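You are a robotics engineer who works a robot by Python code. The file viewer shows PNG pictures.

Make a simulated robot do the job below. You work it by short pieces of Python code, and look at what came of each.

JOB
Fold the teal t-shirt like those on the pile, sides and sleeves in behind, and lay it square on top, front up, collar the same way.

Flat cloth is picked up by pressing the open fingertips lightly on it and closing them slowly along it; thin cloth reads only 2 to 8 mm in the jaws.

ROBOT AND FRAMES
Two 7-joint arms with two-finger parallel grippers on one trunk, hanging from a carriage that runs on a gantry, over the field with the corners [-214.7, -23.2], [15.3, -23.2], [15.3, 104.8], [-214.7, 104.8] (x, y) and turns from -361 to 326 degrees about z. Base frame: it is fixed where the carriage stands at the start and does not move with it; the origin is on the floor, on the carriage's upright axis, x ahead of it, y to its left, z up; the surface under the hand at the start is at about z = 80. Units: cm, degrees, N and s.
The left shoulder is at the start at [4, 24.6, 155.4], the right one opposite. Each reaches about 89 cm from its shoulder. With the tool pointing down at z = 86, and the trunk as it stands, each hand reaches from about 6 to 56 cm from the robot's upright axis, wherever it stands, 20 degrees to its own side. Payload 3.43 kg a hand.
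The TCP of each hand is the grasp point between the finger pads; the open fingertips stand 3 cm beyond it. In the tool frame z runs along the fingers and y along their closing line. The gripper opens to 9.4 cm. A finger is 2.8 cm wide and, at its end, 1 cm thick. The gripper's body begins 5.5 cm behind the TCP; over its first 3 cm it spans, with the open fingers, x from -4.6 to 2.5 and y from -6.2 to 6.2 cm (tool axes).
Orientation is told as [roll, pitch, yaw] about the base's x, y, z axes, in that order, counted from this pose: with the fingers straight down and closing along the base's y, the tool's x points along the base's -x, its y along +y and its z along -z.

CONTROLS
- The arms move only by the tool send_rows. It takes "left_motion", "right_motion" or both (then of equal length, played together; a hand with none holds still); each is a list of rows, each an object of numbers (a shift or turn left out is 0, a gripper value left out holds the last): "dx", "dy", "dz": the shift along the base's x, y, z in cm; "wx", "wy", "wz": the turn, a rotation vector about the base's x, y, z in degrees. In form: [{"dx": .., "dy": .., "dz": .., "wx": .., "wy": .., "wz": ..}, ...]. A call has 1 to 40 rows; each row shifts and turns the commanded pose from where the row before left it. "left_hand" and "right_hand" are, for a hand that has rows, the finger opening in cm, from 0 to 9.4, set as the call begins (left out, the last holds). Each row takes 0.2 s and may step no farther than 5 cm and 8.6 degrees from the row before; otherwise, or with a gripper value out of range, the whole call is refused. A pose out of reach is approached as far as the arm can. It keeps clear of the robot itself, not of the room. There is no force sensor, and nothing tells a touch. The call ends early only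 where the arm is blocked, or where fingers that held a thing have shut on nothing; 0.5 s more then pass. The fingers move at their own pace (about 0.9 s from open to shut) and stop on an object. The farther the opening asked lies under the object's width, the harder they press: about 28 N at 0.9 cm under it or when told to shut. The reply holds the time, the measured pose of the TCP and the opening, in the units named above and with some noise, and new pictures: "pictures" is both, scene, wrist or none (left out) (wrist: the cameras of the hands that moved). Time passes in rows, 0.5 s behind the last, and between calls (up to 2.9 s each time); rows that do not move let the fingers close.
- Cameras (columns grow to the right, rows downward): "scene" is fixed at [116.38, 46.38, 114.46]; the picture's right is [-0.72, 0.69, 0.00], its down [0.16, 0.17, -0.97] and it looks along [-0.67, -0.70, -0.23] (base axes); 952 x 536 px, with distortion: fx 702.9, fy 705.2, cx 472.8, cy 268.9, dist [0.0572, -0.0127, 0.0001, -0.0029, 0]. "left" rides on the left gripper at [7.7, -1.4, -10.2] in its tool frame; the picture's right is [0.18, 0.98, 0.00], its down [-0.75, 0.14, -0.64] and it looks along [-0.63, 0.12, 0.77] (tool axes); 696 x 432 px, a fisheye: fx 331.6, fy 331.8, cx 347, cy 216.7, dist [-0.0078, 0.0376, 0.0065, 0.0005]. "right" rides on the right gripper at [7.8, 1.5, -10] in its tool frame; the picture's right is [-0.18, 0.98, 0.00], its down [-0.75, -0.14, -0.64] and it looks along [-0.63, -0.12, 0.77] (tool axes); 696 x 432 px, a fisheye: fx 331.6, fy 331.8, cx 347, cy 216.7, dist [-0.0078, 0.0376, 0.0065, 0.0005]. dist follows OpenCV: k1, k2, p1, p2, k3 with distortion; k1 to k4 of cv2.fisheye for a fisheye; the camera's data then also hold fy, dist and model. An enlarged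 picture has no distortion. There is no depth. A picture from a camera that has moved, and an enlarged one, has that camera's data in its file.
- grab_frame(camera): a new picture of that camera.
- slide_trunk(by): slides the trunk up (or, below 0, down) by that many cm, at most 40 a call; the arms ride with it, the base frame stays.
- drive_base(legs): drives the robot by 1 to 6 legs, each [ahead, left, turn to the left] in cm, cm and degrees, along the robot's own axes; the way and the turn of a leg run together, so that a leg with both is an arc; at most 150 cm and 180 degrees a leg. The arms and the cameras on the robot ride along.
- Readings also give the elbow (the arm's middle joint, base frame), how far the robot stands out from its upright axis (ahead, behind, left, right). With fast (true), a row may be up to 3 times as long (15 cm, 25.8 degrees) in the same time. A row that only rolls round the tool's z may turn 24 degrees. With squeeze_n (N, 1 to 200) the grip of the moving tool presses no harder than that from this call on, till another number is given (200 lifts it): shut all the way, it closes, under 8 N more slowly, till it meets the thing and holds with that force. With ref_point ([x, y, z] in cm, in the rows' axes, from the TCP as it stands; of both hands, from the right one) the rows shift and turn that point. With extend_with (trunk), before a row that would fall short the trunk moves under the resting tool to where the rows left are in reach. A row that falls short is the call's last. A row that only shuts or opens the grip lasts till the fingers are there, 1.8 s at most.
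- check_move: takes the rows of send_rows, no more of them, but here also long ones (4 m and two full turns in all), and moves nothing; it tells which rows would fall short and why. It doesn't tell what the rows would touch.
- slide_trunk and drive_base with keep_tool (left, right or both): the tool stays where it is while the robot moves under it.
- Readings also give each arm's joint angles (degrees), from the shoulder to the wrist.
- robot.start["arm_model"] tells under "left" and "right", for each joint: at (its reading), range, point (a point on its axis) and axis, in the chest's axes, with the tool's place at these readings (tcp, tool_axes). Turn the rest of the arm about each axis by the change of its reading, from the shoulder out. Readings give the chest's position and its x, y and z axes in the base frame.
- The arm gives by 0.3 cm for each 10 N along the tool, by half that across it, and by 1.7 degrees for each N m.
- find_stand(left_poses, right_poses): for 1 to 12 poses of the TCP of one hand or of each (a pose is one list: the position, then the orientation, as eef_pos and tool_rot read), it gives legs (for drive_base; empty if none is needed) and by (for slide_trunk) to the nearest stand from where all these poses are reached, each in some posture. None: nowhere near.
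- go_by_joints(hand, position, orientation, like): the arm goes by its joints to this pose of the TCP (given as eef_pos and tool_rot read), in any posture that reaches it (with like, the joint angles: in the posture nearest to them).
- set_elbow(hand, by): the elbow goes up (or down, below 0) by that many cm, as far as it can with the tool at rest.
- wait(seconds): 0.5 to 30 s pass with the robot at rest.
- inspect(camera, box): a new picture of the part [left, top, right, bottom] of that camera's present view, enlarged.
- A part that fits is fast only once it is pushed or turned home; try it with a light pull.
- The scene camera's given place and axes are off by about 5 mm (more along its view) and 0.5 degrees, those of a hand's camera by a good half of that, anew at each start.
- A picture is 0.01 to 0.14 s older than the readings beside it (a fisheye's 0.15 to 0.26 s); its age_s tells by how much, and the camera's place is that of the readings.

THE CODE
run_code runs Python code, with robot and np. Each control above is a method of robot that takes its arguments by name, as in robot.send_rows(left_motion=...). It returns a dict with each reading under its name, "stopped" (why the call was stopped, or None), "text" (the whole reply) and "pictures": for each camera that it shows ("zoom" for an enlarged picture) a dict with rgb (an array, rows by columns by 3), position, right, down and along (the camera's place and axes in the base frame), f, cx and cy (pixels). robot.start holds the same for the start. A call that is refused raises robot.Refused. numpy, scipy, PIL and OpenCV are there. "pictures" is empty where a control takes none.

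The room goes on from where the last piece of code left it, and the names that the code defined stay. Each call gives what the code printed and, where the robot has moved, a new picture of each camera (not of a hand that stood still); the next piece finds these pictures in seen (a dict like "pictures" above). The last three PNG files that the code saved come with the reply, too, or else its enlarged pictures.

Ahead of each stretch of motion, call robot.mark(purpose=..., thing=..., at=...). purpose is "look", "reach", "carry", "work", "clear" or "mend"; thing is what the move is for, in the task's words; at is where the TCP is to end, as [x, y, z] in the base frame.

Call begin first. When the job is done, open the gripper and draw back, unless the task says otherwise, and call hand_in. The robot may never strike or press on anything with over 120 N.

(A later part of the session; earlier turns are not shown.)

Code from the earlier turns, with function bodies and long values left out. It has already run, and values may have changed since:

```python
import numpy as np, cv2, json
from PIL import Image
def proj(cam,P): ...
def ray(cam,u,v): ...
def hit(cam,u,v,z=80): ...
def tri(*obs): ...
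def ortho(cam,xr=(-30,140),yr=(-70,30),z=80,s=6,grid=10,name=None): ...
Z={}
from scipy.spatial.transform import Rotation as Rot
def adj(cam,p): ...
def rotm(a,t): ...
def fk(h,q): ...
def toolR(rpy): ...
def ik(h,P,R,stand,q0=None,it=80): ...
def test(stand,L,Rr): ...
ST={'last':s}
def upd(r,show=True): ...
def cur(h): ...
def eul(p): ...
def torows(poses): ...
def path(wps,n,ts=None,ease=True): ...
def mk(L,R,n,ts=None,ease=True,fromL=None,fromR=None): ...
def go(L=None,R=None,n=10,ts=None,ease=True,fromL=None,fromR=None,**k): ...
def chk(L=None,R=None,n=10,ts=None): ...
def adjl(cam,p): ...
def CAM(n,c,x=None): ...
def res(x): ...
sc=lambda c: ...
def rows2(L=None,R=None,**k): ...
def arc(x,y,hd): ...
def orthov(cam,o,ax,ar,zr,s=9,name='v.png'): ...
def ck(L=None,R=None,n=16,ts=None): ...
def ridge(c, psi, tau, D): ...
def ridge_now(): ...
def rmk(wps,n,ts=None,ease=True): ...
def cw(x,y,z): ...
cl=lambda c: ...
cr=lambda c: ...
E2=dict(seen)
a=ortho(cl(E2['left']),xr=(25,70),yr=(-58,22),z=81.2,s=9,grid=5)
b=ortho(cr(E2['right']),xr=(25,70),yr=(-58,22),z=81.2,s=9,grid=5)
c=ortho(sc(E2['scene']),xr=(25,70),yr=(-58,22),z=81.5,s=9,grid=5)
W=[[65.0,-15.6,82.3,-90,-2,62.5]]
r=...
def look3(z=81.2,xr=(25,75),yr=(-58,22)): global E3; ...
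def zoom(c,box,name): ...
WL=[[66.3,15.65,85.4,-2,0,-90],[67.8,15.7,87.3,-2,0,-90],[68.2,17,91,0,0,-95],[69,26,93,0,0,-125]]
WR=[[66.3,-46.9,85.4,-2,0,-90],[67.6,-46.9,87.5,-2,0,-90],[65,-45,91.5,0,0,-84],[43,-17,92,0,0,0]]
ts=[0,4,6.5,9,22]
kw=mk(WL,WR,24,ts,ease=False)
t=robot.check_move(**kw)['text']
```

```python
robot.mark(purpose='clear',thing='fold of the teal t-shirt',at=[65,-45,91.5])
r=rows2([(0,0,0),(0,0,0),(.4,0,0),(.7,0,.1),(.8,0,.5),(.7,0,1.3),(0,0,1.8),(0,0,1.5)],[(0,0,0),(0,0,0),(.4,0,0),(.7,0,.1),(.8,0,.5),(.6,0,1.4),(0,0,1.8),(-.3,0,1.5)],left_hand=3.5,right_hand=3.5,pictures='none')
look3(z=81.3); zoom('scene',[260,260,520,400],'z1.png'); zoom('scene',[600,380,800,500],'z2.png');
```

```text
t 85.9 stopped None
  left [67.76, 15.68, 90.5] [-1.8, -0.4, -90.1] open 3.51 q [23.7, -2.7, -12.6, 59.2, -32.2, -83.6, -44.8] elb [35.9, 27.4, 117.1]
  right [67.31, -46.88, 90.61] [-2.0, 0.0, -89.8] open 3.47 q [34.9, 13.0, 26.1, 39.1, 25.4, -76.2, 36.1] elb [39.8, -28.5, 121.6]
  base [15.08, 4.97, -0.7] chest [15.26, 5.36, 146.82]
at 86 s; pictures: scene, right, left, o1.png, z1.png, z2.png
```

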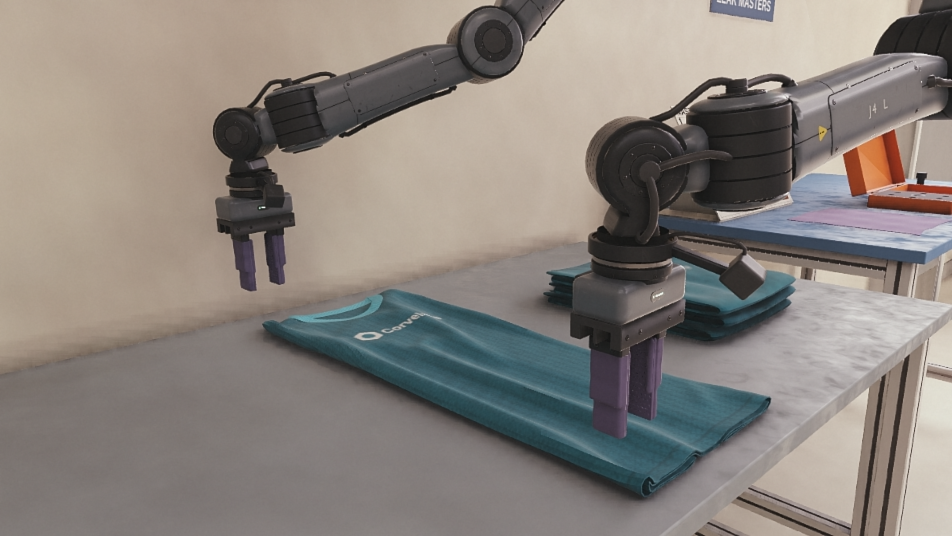

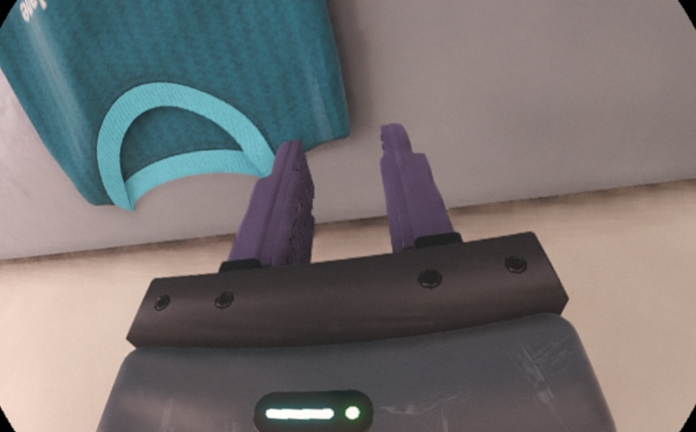

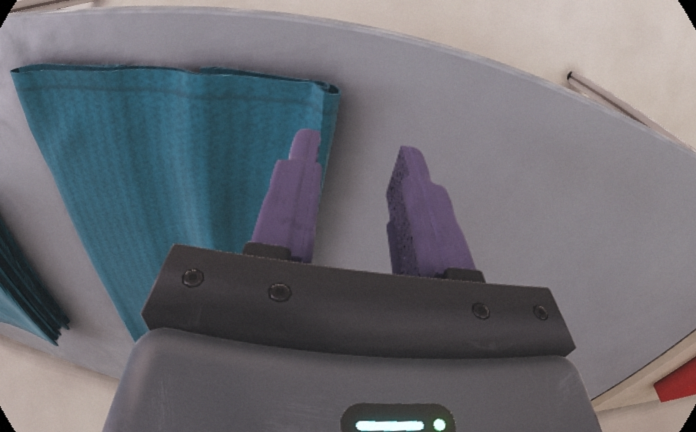

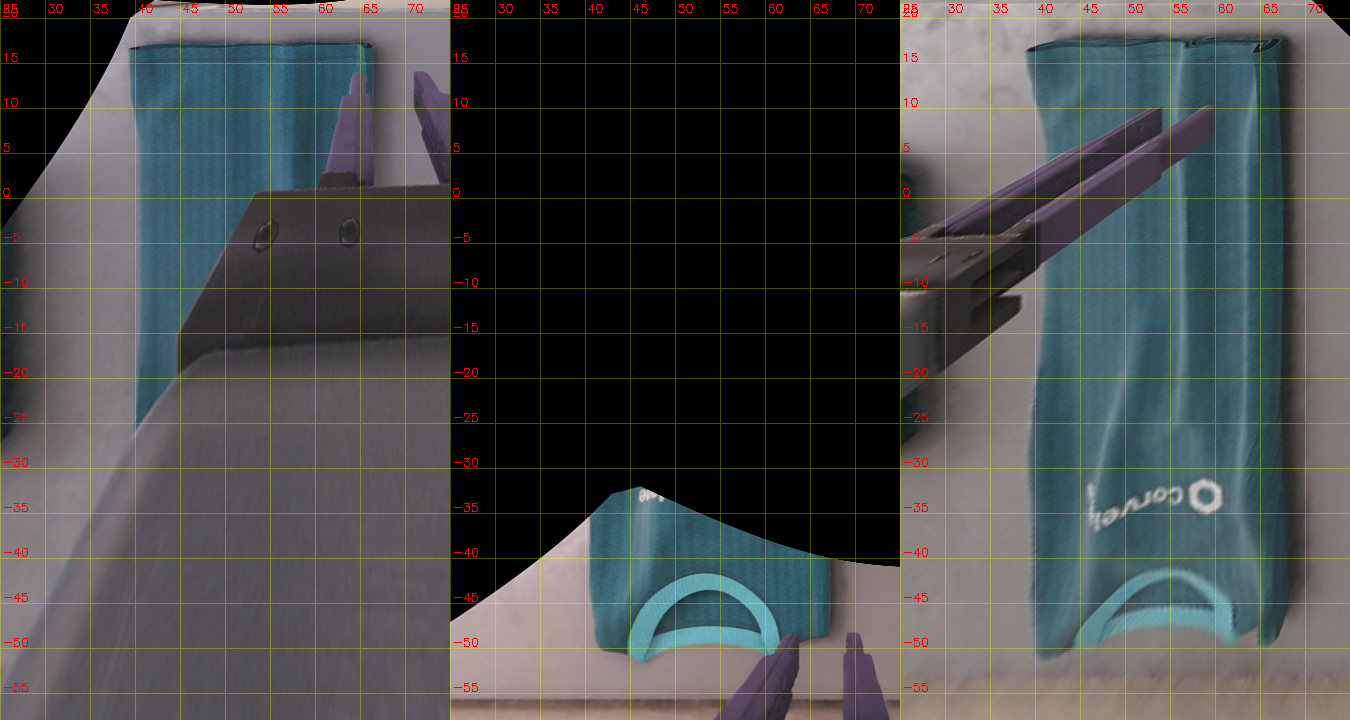

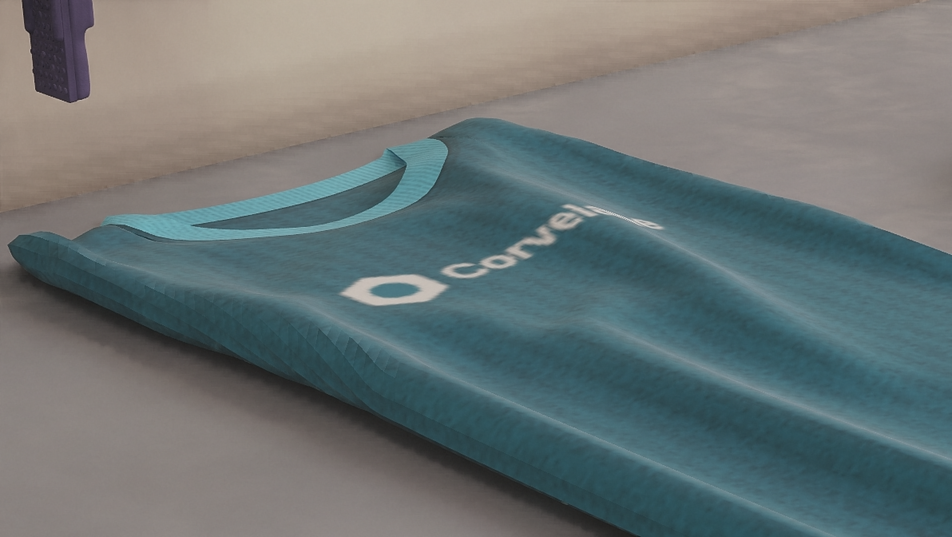

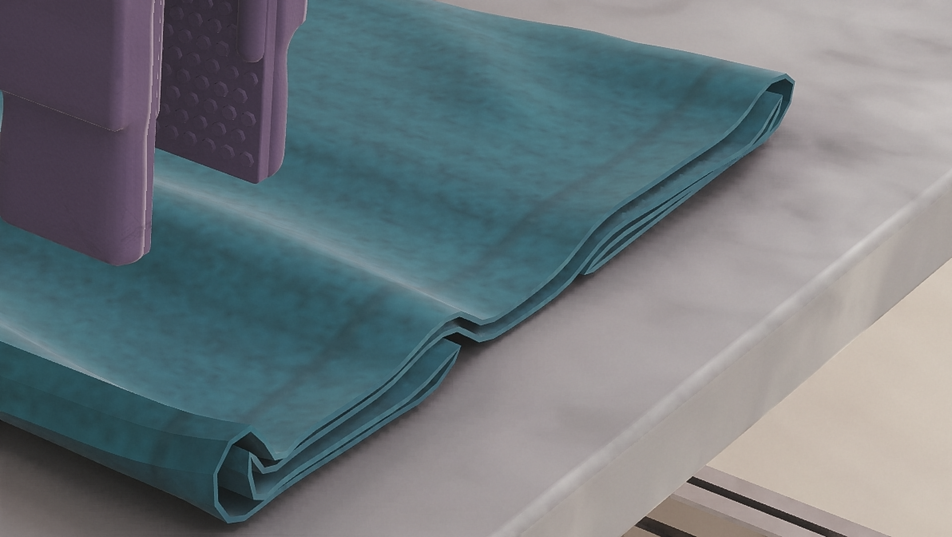

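```python
robot.mark(purpose='reach',thing='middle of the folded-in t-shirt, both edges',at=[43,-15.7,83.5])
kw=mk([[69.5,24,92,0,0,-125]],[[43,-16,91,0,0,0]],16); t=robot.check_move(**kw)['text']; print(t)
if 'every row' in t:
    r=upd(robot.send_rows(**kw,left_hand=6.5,right_hand=6.5,pictures='none'))
    leg=arc(14.6,15,-52); print(leg)
    r=upd(robot.drive_base(legs=[leg],keep_tool='right'))
    look3(z=81.3)
```

```text
every row is in reach
t 89.6 stopped None
  left [69.45, 23.99, 91.99] [-0.3, 0.3, -125.2] open 6.51 q [26.9, 4.9, -7.6, 58.2, -53.7, -80.8, -66.5] elb [37.7, 32.2, 118.1]
  right [42.88, -16.0, 90.96] [0.1, -0.2, -0.4] open 6.47 q [-25.3, 3.9, -9.5, 112.7, 7.9, -86.9, 2.1] elb [7.3, -21.0, 114.9]
  base [15.08, 4.98, -0.7] chest [15.26, 5.36, 146.82]
[-5.0443516050884005, 9.06566200561152, -51.3]
t 97.2 stopped None
  left [62.75, -15.74, 91.96] [-0.3, 0.3, -176.8] open 6.51 q [26.9, 4.9, -7.6, 58.2, -53.7, -80.9, -66.5] elb [49.5, 14.3, 118.1]
  right [42.45, -16.35, 90.95] [-0.2, 0.0, -0.7] open 6.47 q [11.5, -7.4, -34.4, 74.0, -7.1, -87.5, -9.6] elb [8.0, -6.5, 114.6]
  base [14.44, 15.53, -52.1] chest [14.58, 15.24, 146.82]
at 97 s; pictures: scene, right, left, o1.png
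```

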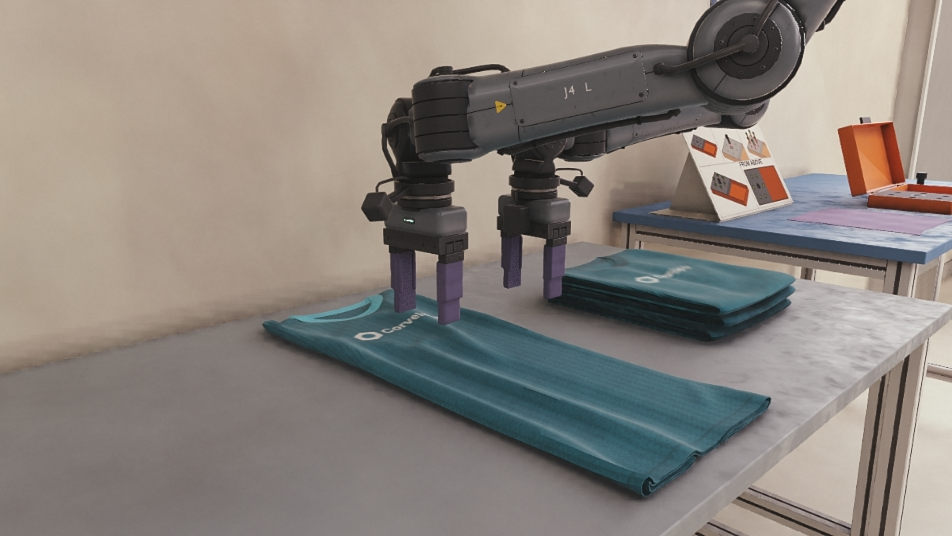

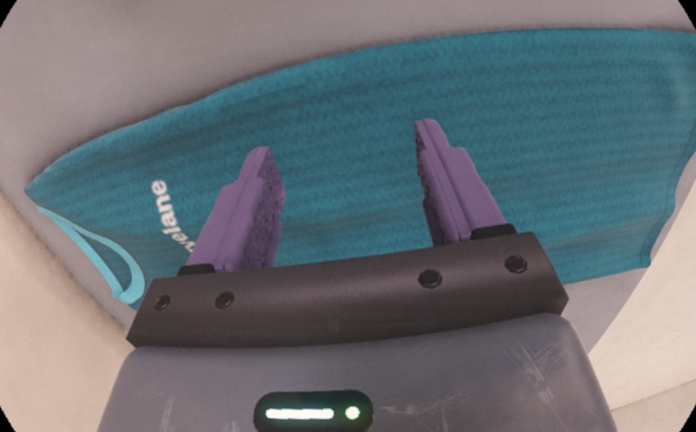

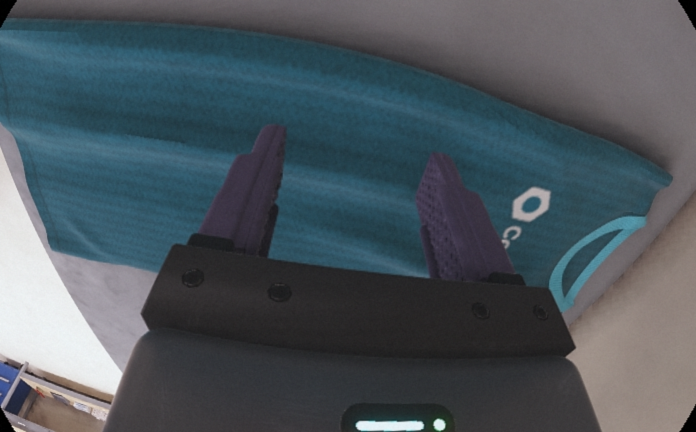

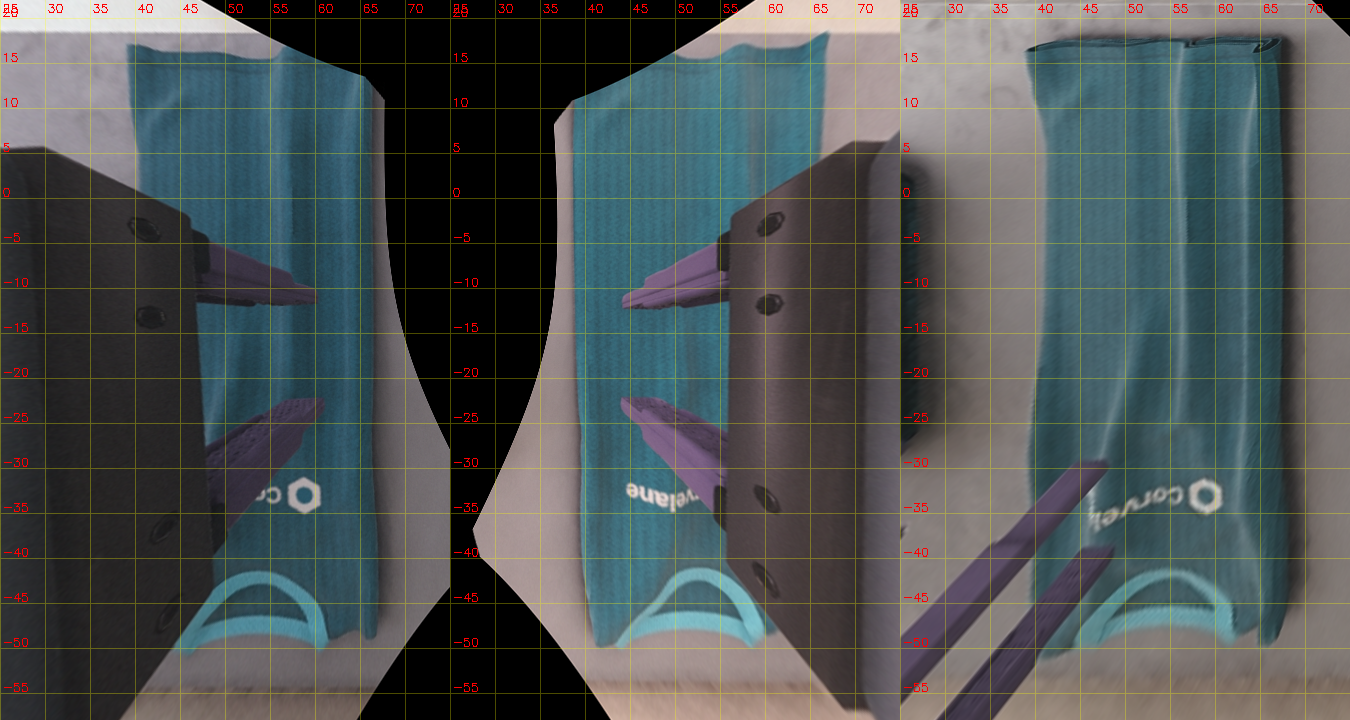

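```python
L0=np.array([63.5,-15.7,83.2,0,0,-180.]); R0_=np.array([42.0,-15.7,83.2,0,0,0])
r=go([[63.5,-15.7,85,0,0,-180],L0],[[42,-15.7,85,0,0,0],R0_],n=9,ts=[0,5,9],pictures='none')
zoom('left',[220,40,500,220],'z1.png'); zoom('right',[200,40,480,220],'z2.png');
```

```text
t 99.2 stopped None
  left [63.63, -15.81, 83.47] [0.0, 0.2, -179.9] open 6.47 q [34.0, 6.5, -22.6, 34.8, -36.6, -59.9, -79.0] elb [51.6, 11.8, 120.5]
  right [42.16, -15.72, 83.5] [-0.1, 0.0, -0.1] open 6.47 q [14.0, -8.3, -36.3, 58.4, -6.1, -74.3, -9.3] elb [9.3, -7.1, 115.2]
  base [14.45, 15.53, -52.1] chest [14.64, 15.22, 146.85]
at 99 s; pictures: scene, right, left, z1.png, z2.png
```

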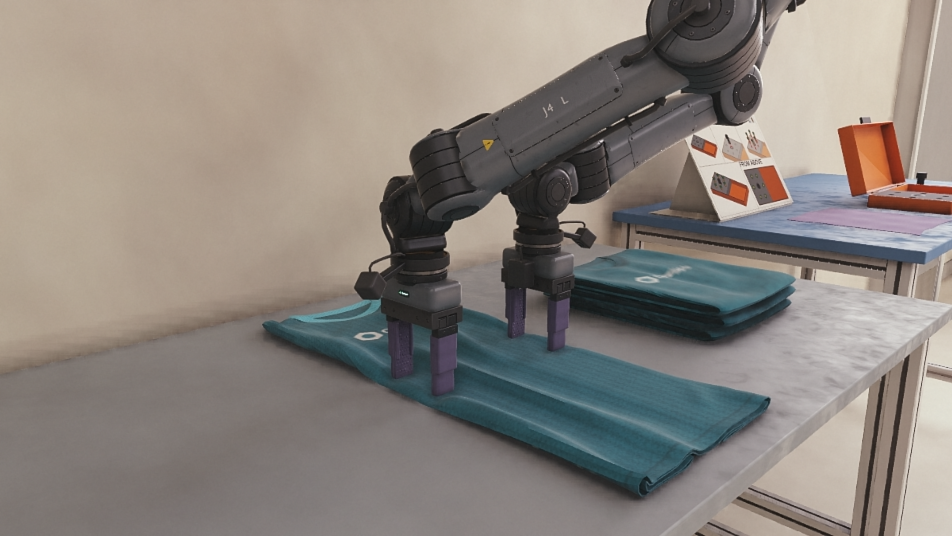

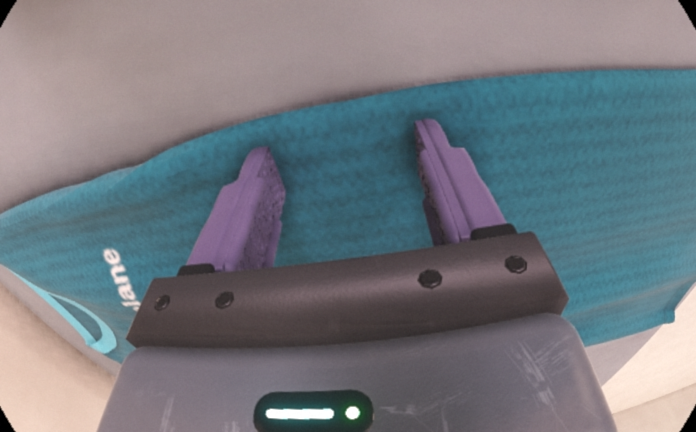

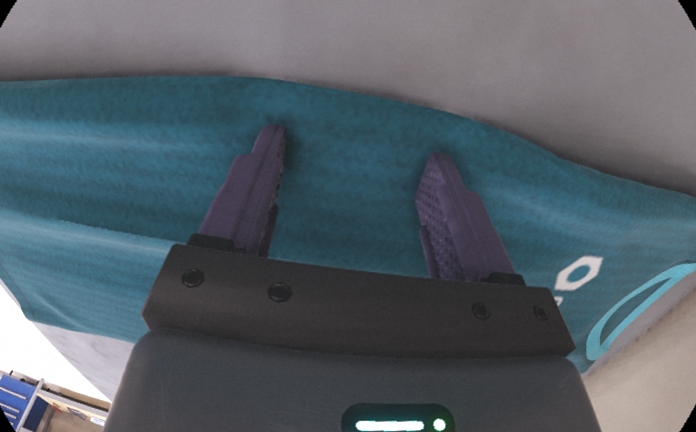

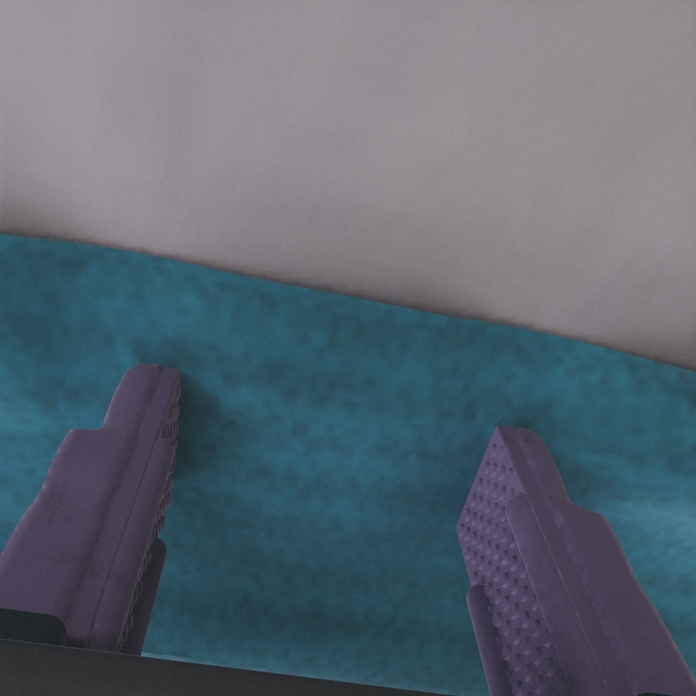

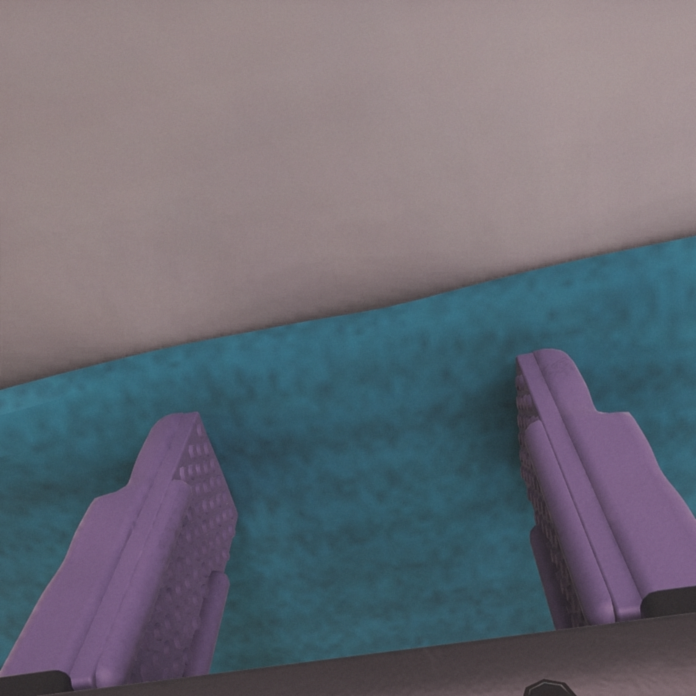

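```python
z=[(0,0,0)]*2
r=rows2(z,z,left_hand=0,right_hand=0,squeeze_n=7.5,pictures='none')
zoom('left',[220,40,500,220],'z1.png'); zoom('right',[200,40,480,220],'z2.png'); zoom('scene',[340,290,620,440],'z3.png');
```

```text
t 104.3 stopped None
  left [63.68, -15.97, 83.51] [0.3, 0.3, 179.8] open 0.94 q [34.0, 6.6, -22.9, 35.0, -36.7, -59.6, -78.9] elb [51.7, 11.8, 120.4]
  right [42.29, -15.82, 83.54] [-0.2, -0.4, 0.3] open 0.86 q [13.9, -8.2, -36.4, 58.5, -6.3, -74.1, -9.5] elb [9.2, -7.2, 115.1]
  base [14.46, 15.52, -52.1] chest [14.68, 15.17, 146.82]
at 104 s; pictures: scene, right, left, z1.png, z2.png, z3.png
```

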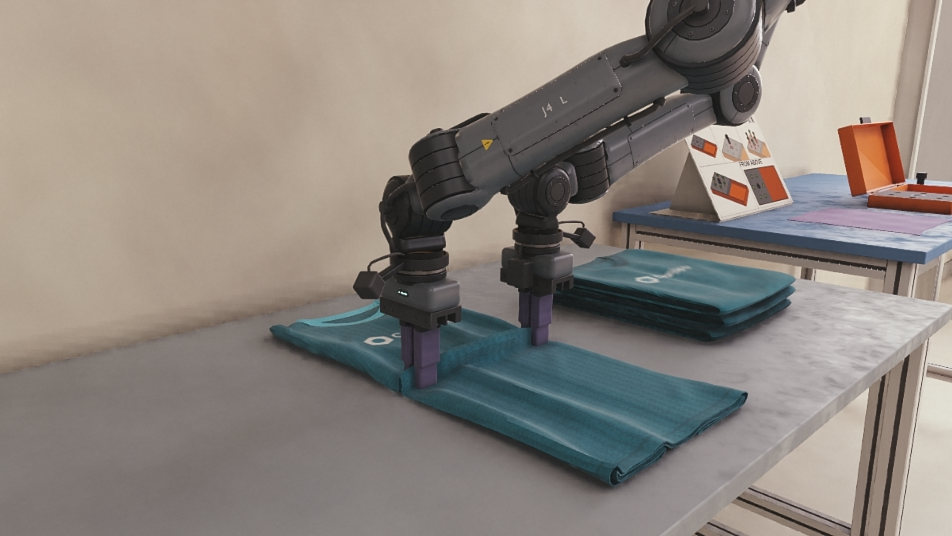

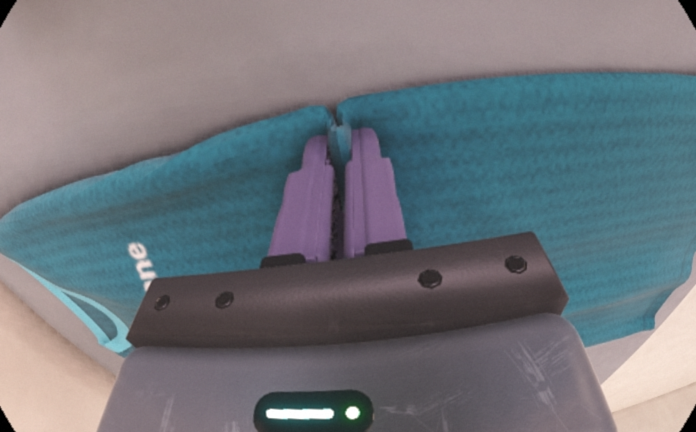

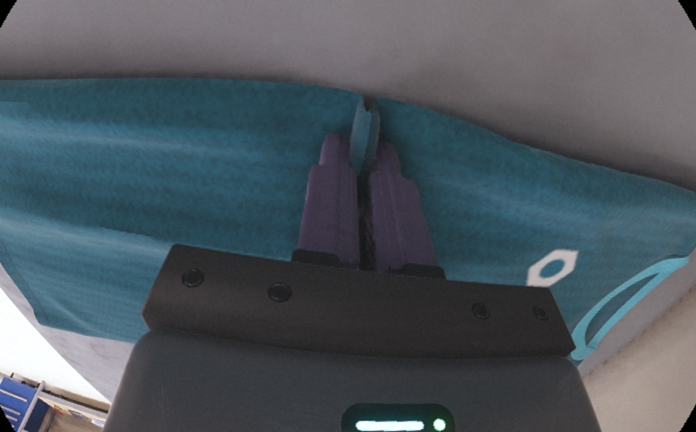

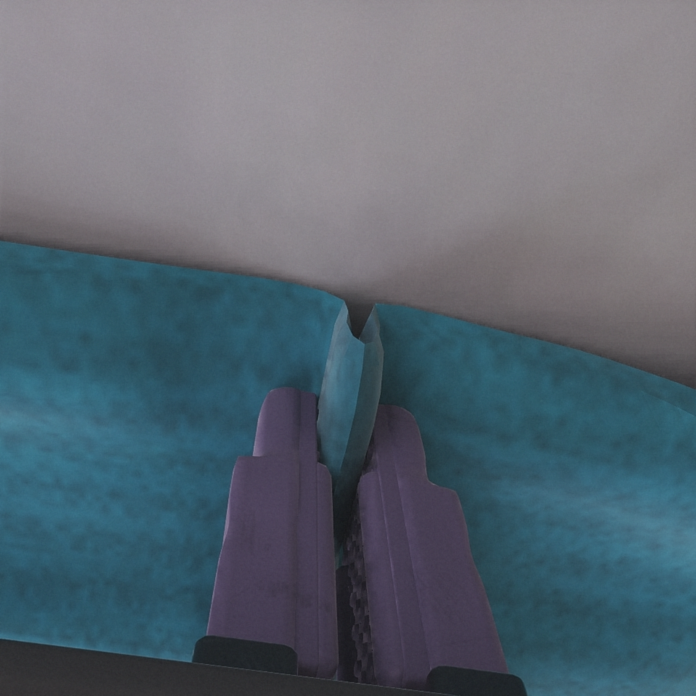

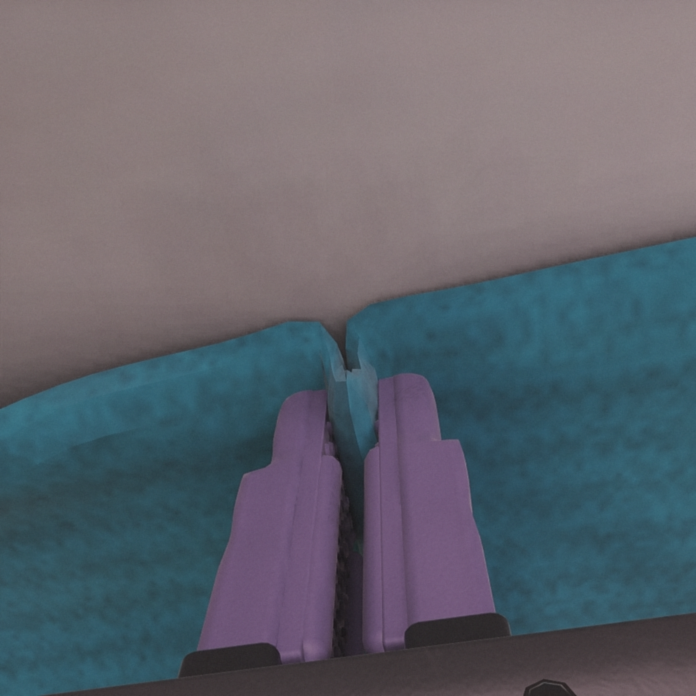

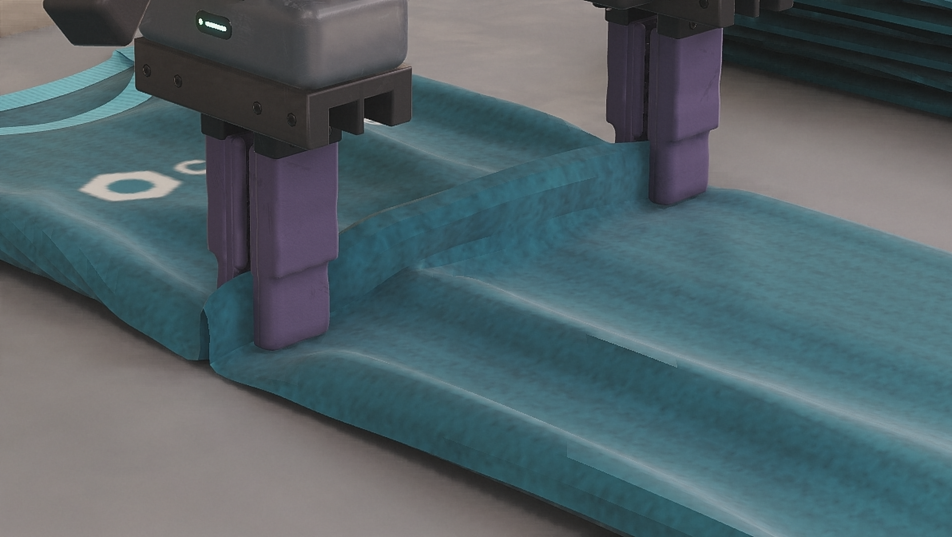

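```python
look3(z=81.3); F0=dict(E3)
robot.mark(purpose='work',thing='teal t-shirt, folded in half by lifting its middle',at=[42.2,-15.8,122])
r=rows2([(0,0,0)]*3,[(0,0,0)]*3,squeeze_n=200,pictures='none')
r=upd(robot.slide_trunk(by=15.6))
```

```text
t 105.2 stopped None
  left [63.68, -15.96, 83.51] [0.4, 0.2, 179.8] open 0.82 q [33.9, 6.6, -22.8, 35.1, -36.8, -59.5, -78.8] elb [51.7, 11.9, 120.4]
  right [42.29, -15.82, 83.54] [-0.2, -0.4, 0.3] open 0.86 q [13.9, -8.2, -36.4, 58.5, -6.3, -74.1, -9.5] elb [9.2, -7.2, 115.1]
  base [14.46, 15.53, -52.1] chest [14.68, 15.18, 146.82]
t 107.6 stopped None
  left [63.55, -15.65, 98.81] [0.1, 0.1, 179.8] open 0.78 q [33.9, 6.5, -22.8, 34.5, -36.4, -59.4, -79.4] elb [51.6, 11.9, 136.0]
  right [42.05, -15.7, 98.74] [-0.1, -0.1, 0.2] open 0.86 q [14.1, -8.3, -36.4, 57.7, -6.2, -73.6, -9.5] elb [9.3, -7.2, 130.8]
  base [14.45, 15.53, -52.1] chest [14.62, 15.24, 162.45]
at 108 s; pictures: scene, right, left, o1.png
```

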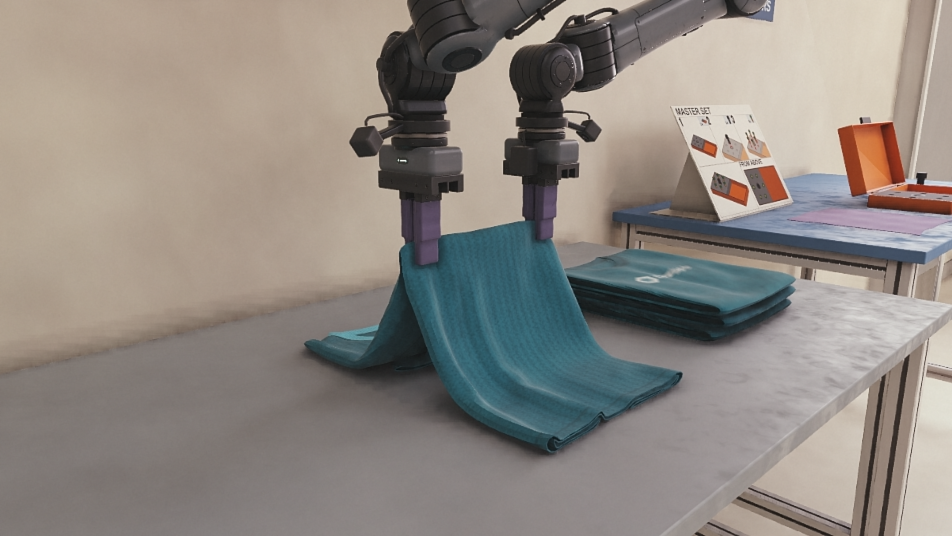

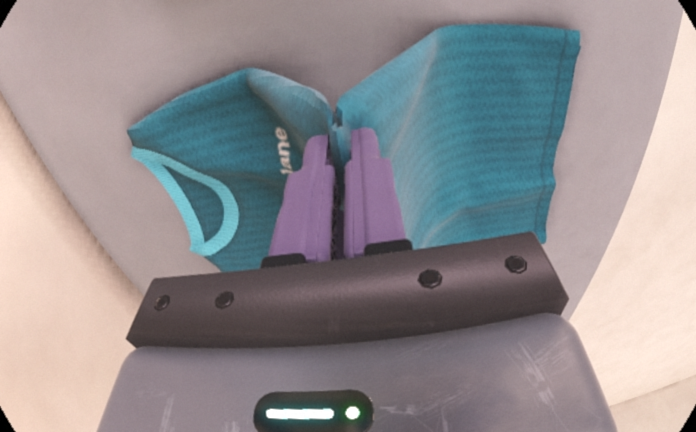

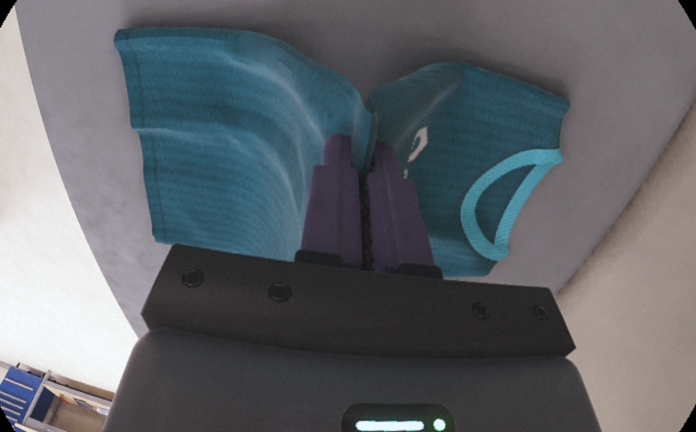

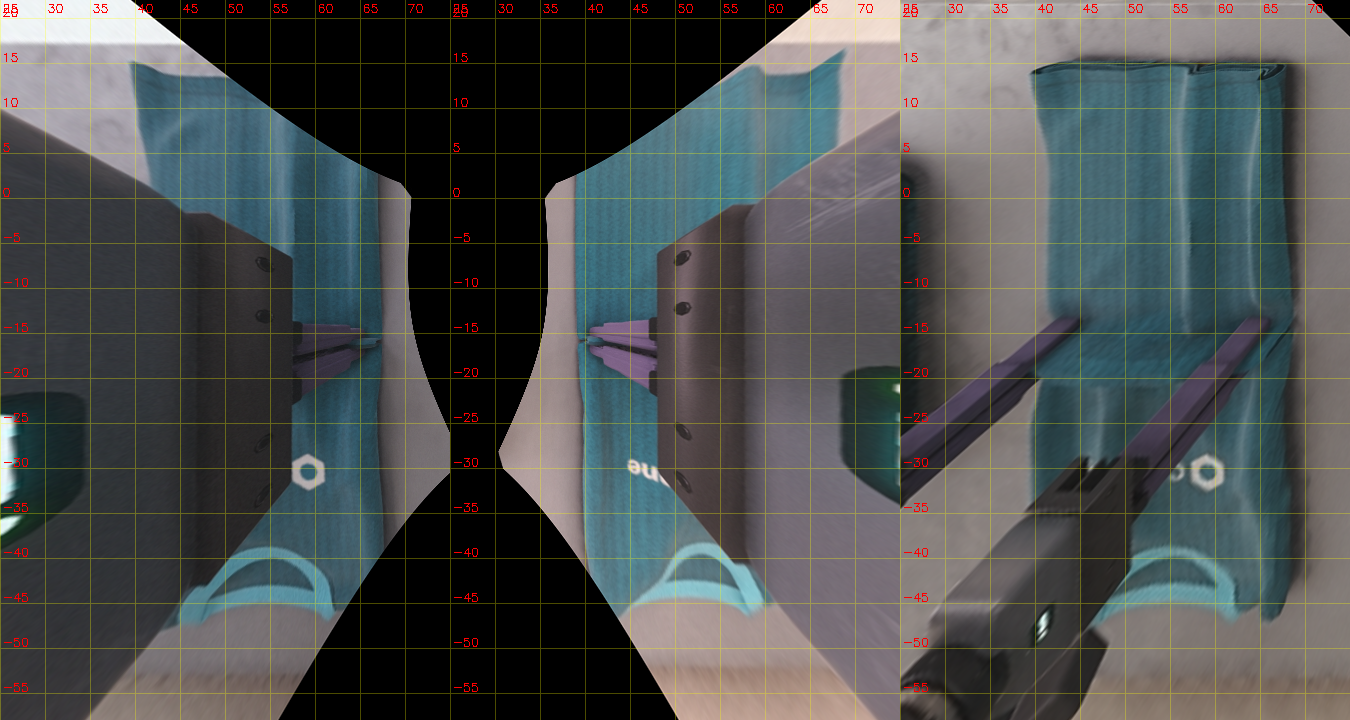

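```python
# pair: c = middle of fingertips, psi = yaw of the line right->left hand, tau = tilt (fingers toward -y), D
def pair(c,psi,tau,D):
    Rb=Rot.from_euler('z',psi,degrees=True)*Rot.from_euler('x',-tau,degrees=True); e=Rb.apply([1,0,0]); tz=Rb.apply([0,0,-1.])
    eL=(Rb*Rot.from_euler('z',180,degrees=True)).as_euler('xyz',degrees=True); eR=Rb.as_euler('xyz',degrees=True)
    return np.r_[np.array(c)+D/2*e-3*tz,eL],np.r_[np.array(c)-D/2*e-3*tz,eR]
def pair_now():
    l,r_=cur('left'),cur('right'); zl=toolR(l[3:])[:,2]; zr=toolR(r_[3:])[:,2]; tl=l[:3]+3*zl; tr=r_[:3]+3*zr; d=tl-tr
    return np.r_[(tl+tr)/2,np.degrees(np.arctan2(d[1],d[0])),(l[3]-r_[3])/2,np.linalg.norm(d)]
def pmk(wps,n,ts=None,ease=True):
    Pth=path([pair_now()]+list(wps),n,ts,ease); LR=[pair(p[:3],*p[3:]) for p in Pth]
    L=[a for a,b in LR]; R=[b for a,b in LR]; L[0]=cur('left'); R[0]=cur('right')
    return dict(left_motion=torows(L),right_motion=torows(R))
print(pair_now(),pair([10,0,88],0,45,21.5))
ch=np.array(ST['last']['chest position']); H0=-52.1
LAY=[[10.2,-36,120,0,18,21.7],[10.2,-30,113,0,20,21.7],[10.2,-12,99.5,0,32,21.7],[10.2,-2,89.5,0,45,21.7],[10.2,0.7,88,0,48,21.7]]
def emu(p,X,Y,H):
    q=rotm([0,0,1],np.radians(H0-H))@np.array([p[0]-X,p[1]-Y,0])
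    return [ch[0]+q[0],ch[1]+q[1],p[2],p[3]+H0-H,p[4],p[5]]
for X,Y,H in [(-14,10,-52.1),(-10,14,-52.1),(-18,8,-52.1),(-12,18,-52.1),(-2,18,-70),(10,20,-90),(10,26,-90)]:
    W=[emu(p,X,Y,H) for p in LAY]; a=pair_now(); mid=[.8*a[0]+.2*W[0][0],.8*a[1]+.2*W[0][1],112,.2*W[0][3],12,21.6]
    t=robot.check_move(**pmk([mid]+W,40,ts=[0,8,16,20,30,37,40],ease=False))['text']; print((X,Y,H),np.round(W[0],1),t[:420],'\n')
```

```text
[ 52.80523595 -15.68023595  95.77500914   0.13314857   0.1
  21.50013545] (array([ 20.75      ,   2.12132034,  90.12132034,  45.        ,
         0.        , 180.        ]), array([ -0.75      ,   2.12132034,  90.12132034, -45.        ,
         0.        ,   0.        ]))
(-14, 10, -52.1) [ 38.8 -30.8 120.    0.   18.   21.7] right hand would fall short: row 31, 32, 33, 34, 35, 36, 37, 38, 39, 40 (row 31: the arm would meet the robot's body; short by 0.6 cm and 0.0 degrees; no clear posture reaches the last pose from here; it does with the tool turned by [30.0, 0.0, 0.0] degrees about the base axes; with extend_with the robot looks for a place from which the rows are in reach) 

(-10, 14, -52.1) [ 34.8 -34.8 120.    0.   18.   21.7] right hand would fall short: row 33, 34, 35, 36, 37, 38, 39, 40 (row 33: the arm would meet the robot's body; short by 0.9 cm and 1.0 degrees; the last pose is in reach with the trunk moved by -5.0 cm; with extend_with the robot looks for a place from which the rows are in reach) 

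(-18, 8, -52.1) [ 42.8 -28.8 120.    0.   18.   21.7] right hand would fall short: row 30, 31, 32, 33, 34, 35, 36, 37, 38, 39, 40 (row 30: the arm would meet the robot's body; short by 0.6 cm and 0.0 degrees; no clear posture reaches the last pose from here; with extend_with the robot looks for a place from which the rows are in reach) 

(-12, 18, -52.1) [ 36.8 -38.8 120.    0.   18.   21.7] right hand would fall short: row 36 (row 36: the arm would meet the robot's body; short by 1.8 cm and 2.0 degrees; the last pose is in reach with the trunk moved by -5.0 cm; with extend_with the robot looks for a place from which the rows are in reach) 

(-2, 18, -70) [ 42.8 -32.4 120.   17.9  18.   21.7] right hand would fall short: row 39 (row 39: the arm would meet the robot's body; short by 1.0 cm and 1.0 degrees; another posture of the arm reaches the last pose; with extend_with the robot looks for a place from which the rows are in reach) 

(10, 20, -90) [ 49.2 -28.8 120.   37.9  18.   21.7] every row is in reach 

(10, 26, -90) [ 52.9 -33.6 120.   37.9  18.   21.7] every row is in reach
at 108 s; pictures: scene
```

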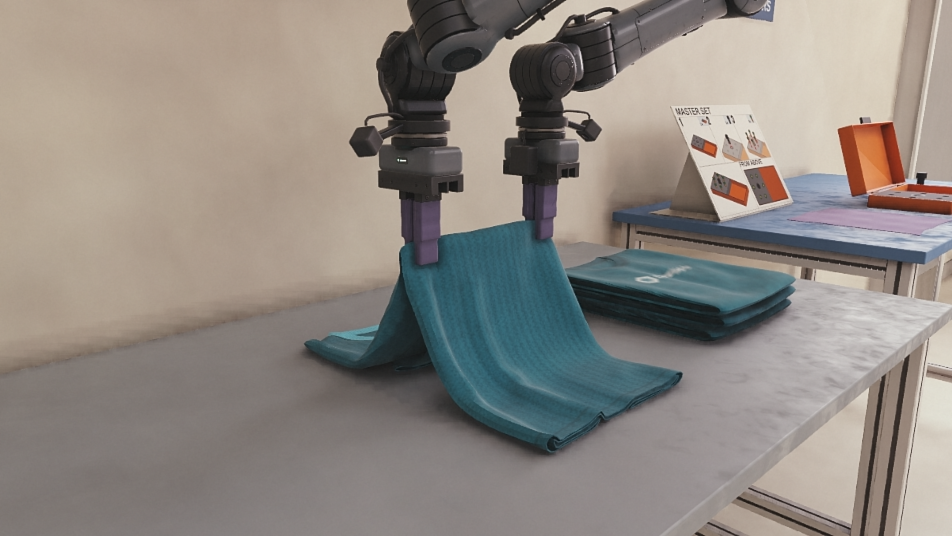

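```python
X,Y,H=10.2,22,-90
top=emu([10.2,-30,120.3,0,16,21.8],X,Y,H); print(top)
W=[[52.8,-16,106,0,6,21.6],[52.3,-17.5,115,6,12,21.7],top]
kw=pmk(W,26,ts=[0,8,16,26]); t=robot.check_move(**kw)['text']; print(t)
t2=robot.check_move(**pmk(W+[emu(p,X,Y,H) for p in LAY],40,ts=[0,4,8,13,15,19,29,37,40],ease=False))['text']; print(t2)
if 'every row' in t and 'every row' in t2:
    r=upd(robot.send_rows(**kw,pictures='none')); print(pair_now())
```

```text
[np.float64(46.56283040514504), np.float64(-25.792372411403917), 120.3, 37.9, 16, 21.8]
every row is in reach
every row is in reach
t 116.8 stopped None
  left [54.7, -18.49, 123.16] [15.8, 0.0, -141.9] open 0.78 q [12.1, -1.1, -16.5, 101.9, -14.6, -99.0, -58.7] elb [41.5, 18.2, 129.9]
  right [37.46, -31.88, 123.3] [-15.8, 0.0, 37.6] open 0.82 q [90.5, 22.9, -115.1, 96.8, -60.5, -17.5, 72.4] elb [8.9, -35.0, 161.4]
  base [14.46, 15.53, -52.1] chest [14.62, 15.23, 162.43]
[ 46.58120573 -25.82998752 120.34334602  37.83585339  15.8
  21.83667918]
at 117 s; pictures: scene, right, left
```

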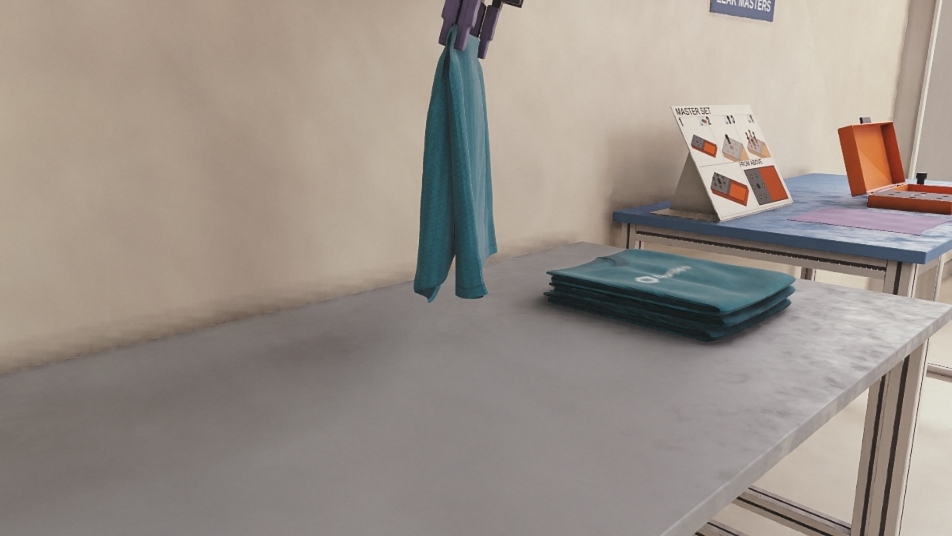

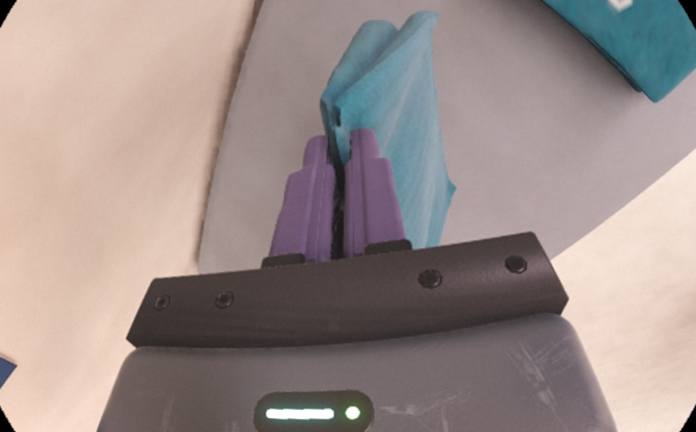

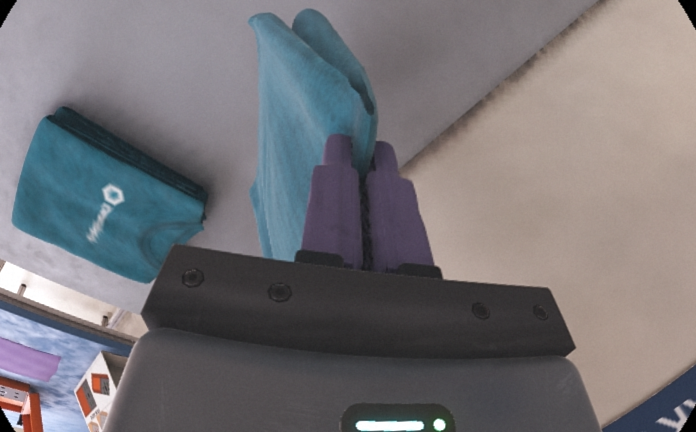

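```python
zoom('scene',[340,0,580,320],'z1.png')
G1=dict(seen)
pn=pair_now(); e=[np.cos(np.radians(pn[3])),np.sin(np.radians(pn[3])),0]
print(tri((sc(G1['scene']),485,294),(cl(G1['left']),251,20)))
t2=robot.check_move(**pmk([emu(p,X,Y,H) for p in LAY],30,ease=False))['text']; print(t2)
p=zoom('left',[0,90,230,310],'z2.png'); Z['pile2']=p
im=ortho(cl(G1['left']),xr=(-12,32),yr=(-40,10),z=85.3,s=14,grid=5,name='o1.png')
```

```text
(array([ 53.94750986, -14.49463178,  90.19910874]), [0.016404718678417345, 0.016404718678411704])
every row is in reach
at 118 s; pictures: scene, z1.png, z2.png, o1.png
```

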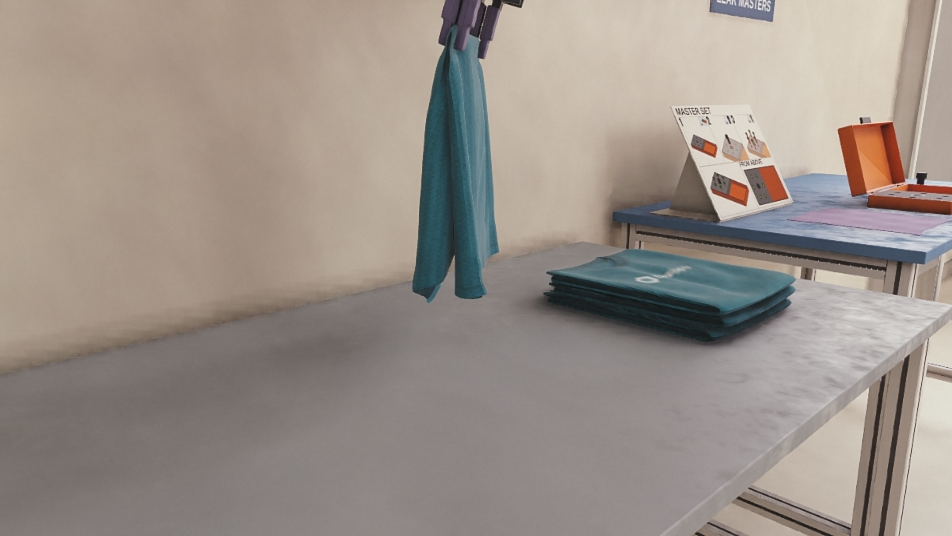

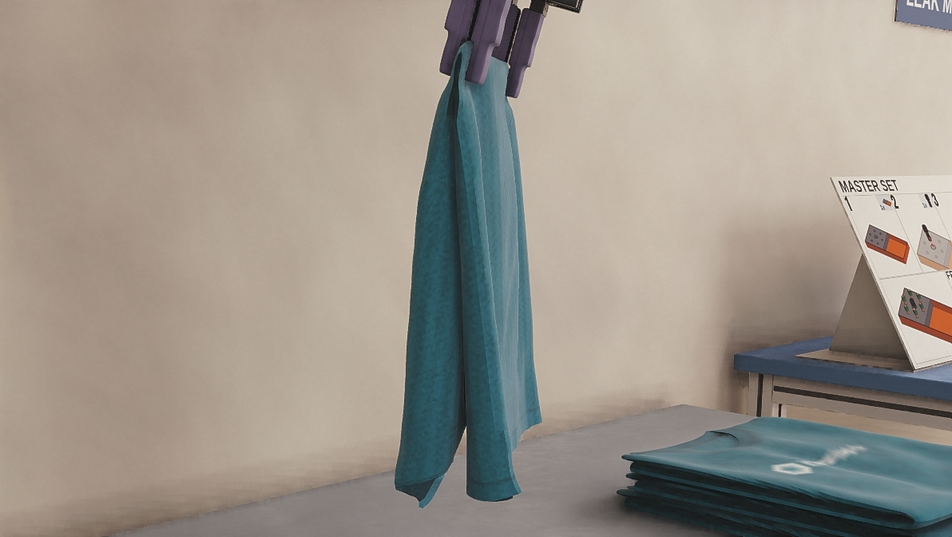

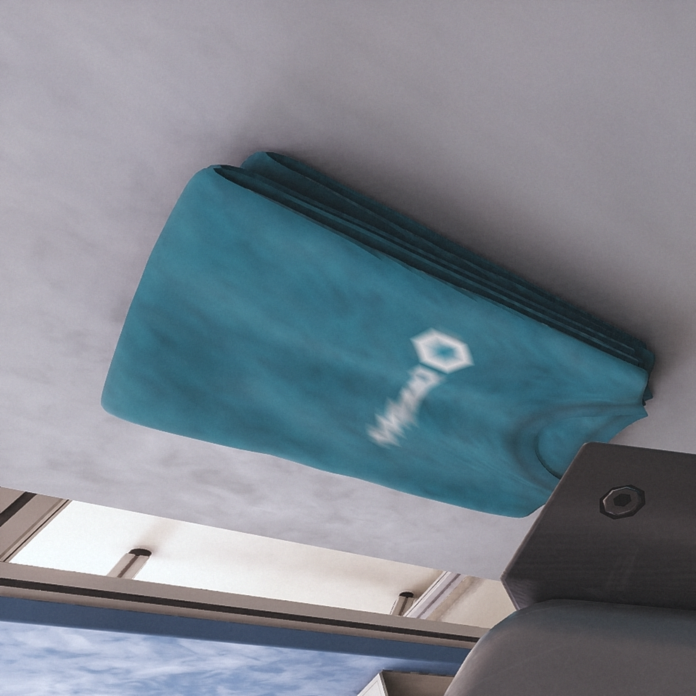

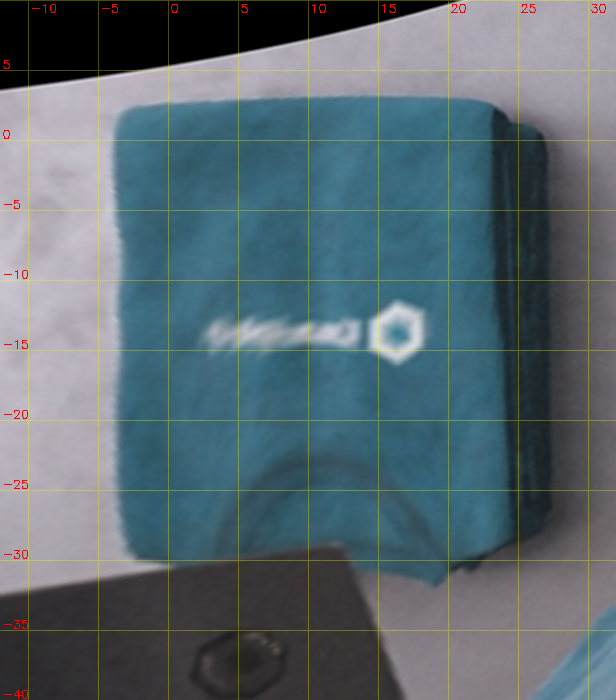

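```python
robot.mark(purpose='carry',thing='folded teal t-shirt, onto the pile',at=[-1,3,90])
leg=arc(10.2,22.3,-89.3); print(leg)
r=upd(robot.drive_base(legs=[leg])); print(pair_now())
zoom('scene',[500,30,820,350],'z1.png');
```

```text
[-7.936184141903121, -1.8147161940523528, -37.199999999999996]
t 119.8 stopped None
  left [21.35, -29.09, 123.17] [15.8, -0.1, -179.4] open 0.74 q [12.1, -1.1, -16.5, 101.9, -14.5, -99.0, -58.5] elb [33.4, 8.0, 129.9]
  right [-0.45, -29.09, 123.3] [-15.8, 0.1, -0.1] open 0.82 q [90.5, 22.9, -115.1, 96.8, -60.6, -17.6, 72.4] elb [-24.9, -14.1, 161.4]
  base [10.45, 22.39, -90.2] chest [10.35, 22.12, 162.43]
[ 1.04485260e+01 -2.99068397e+01  1.20348350e+02 -4.73077566e-05
  1.58000000e+01  2.18103671e+01]
at 120 s; pictures: scene, right, left, z1.png
```

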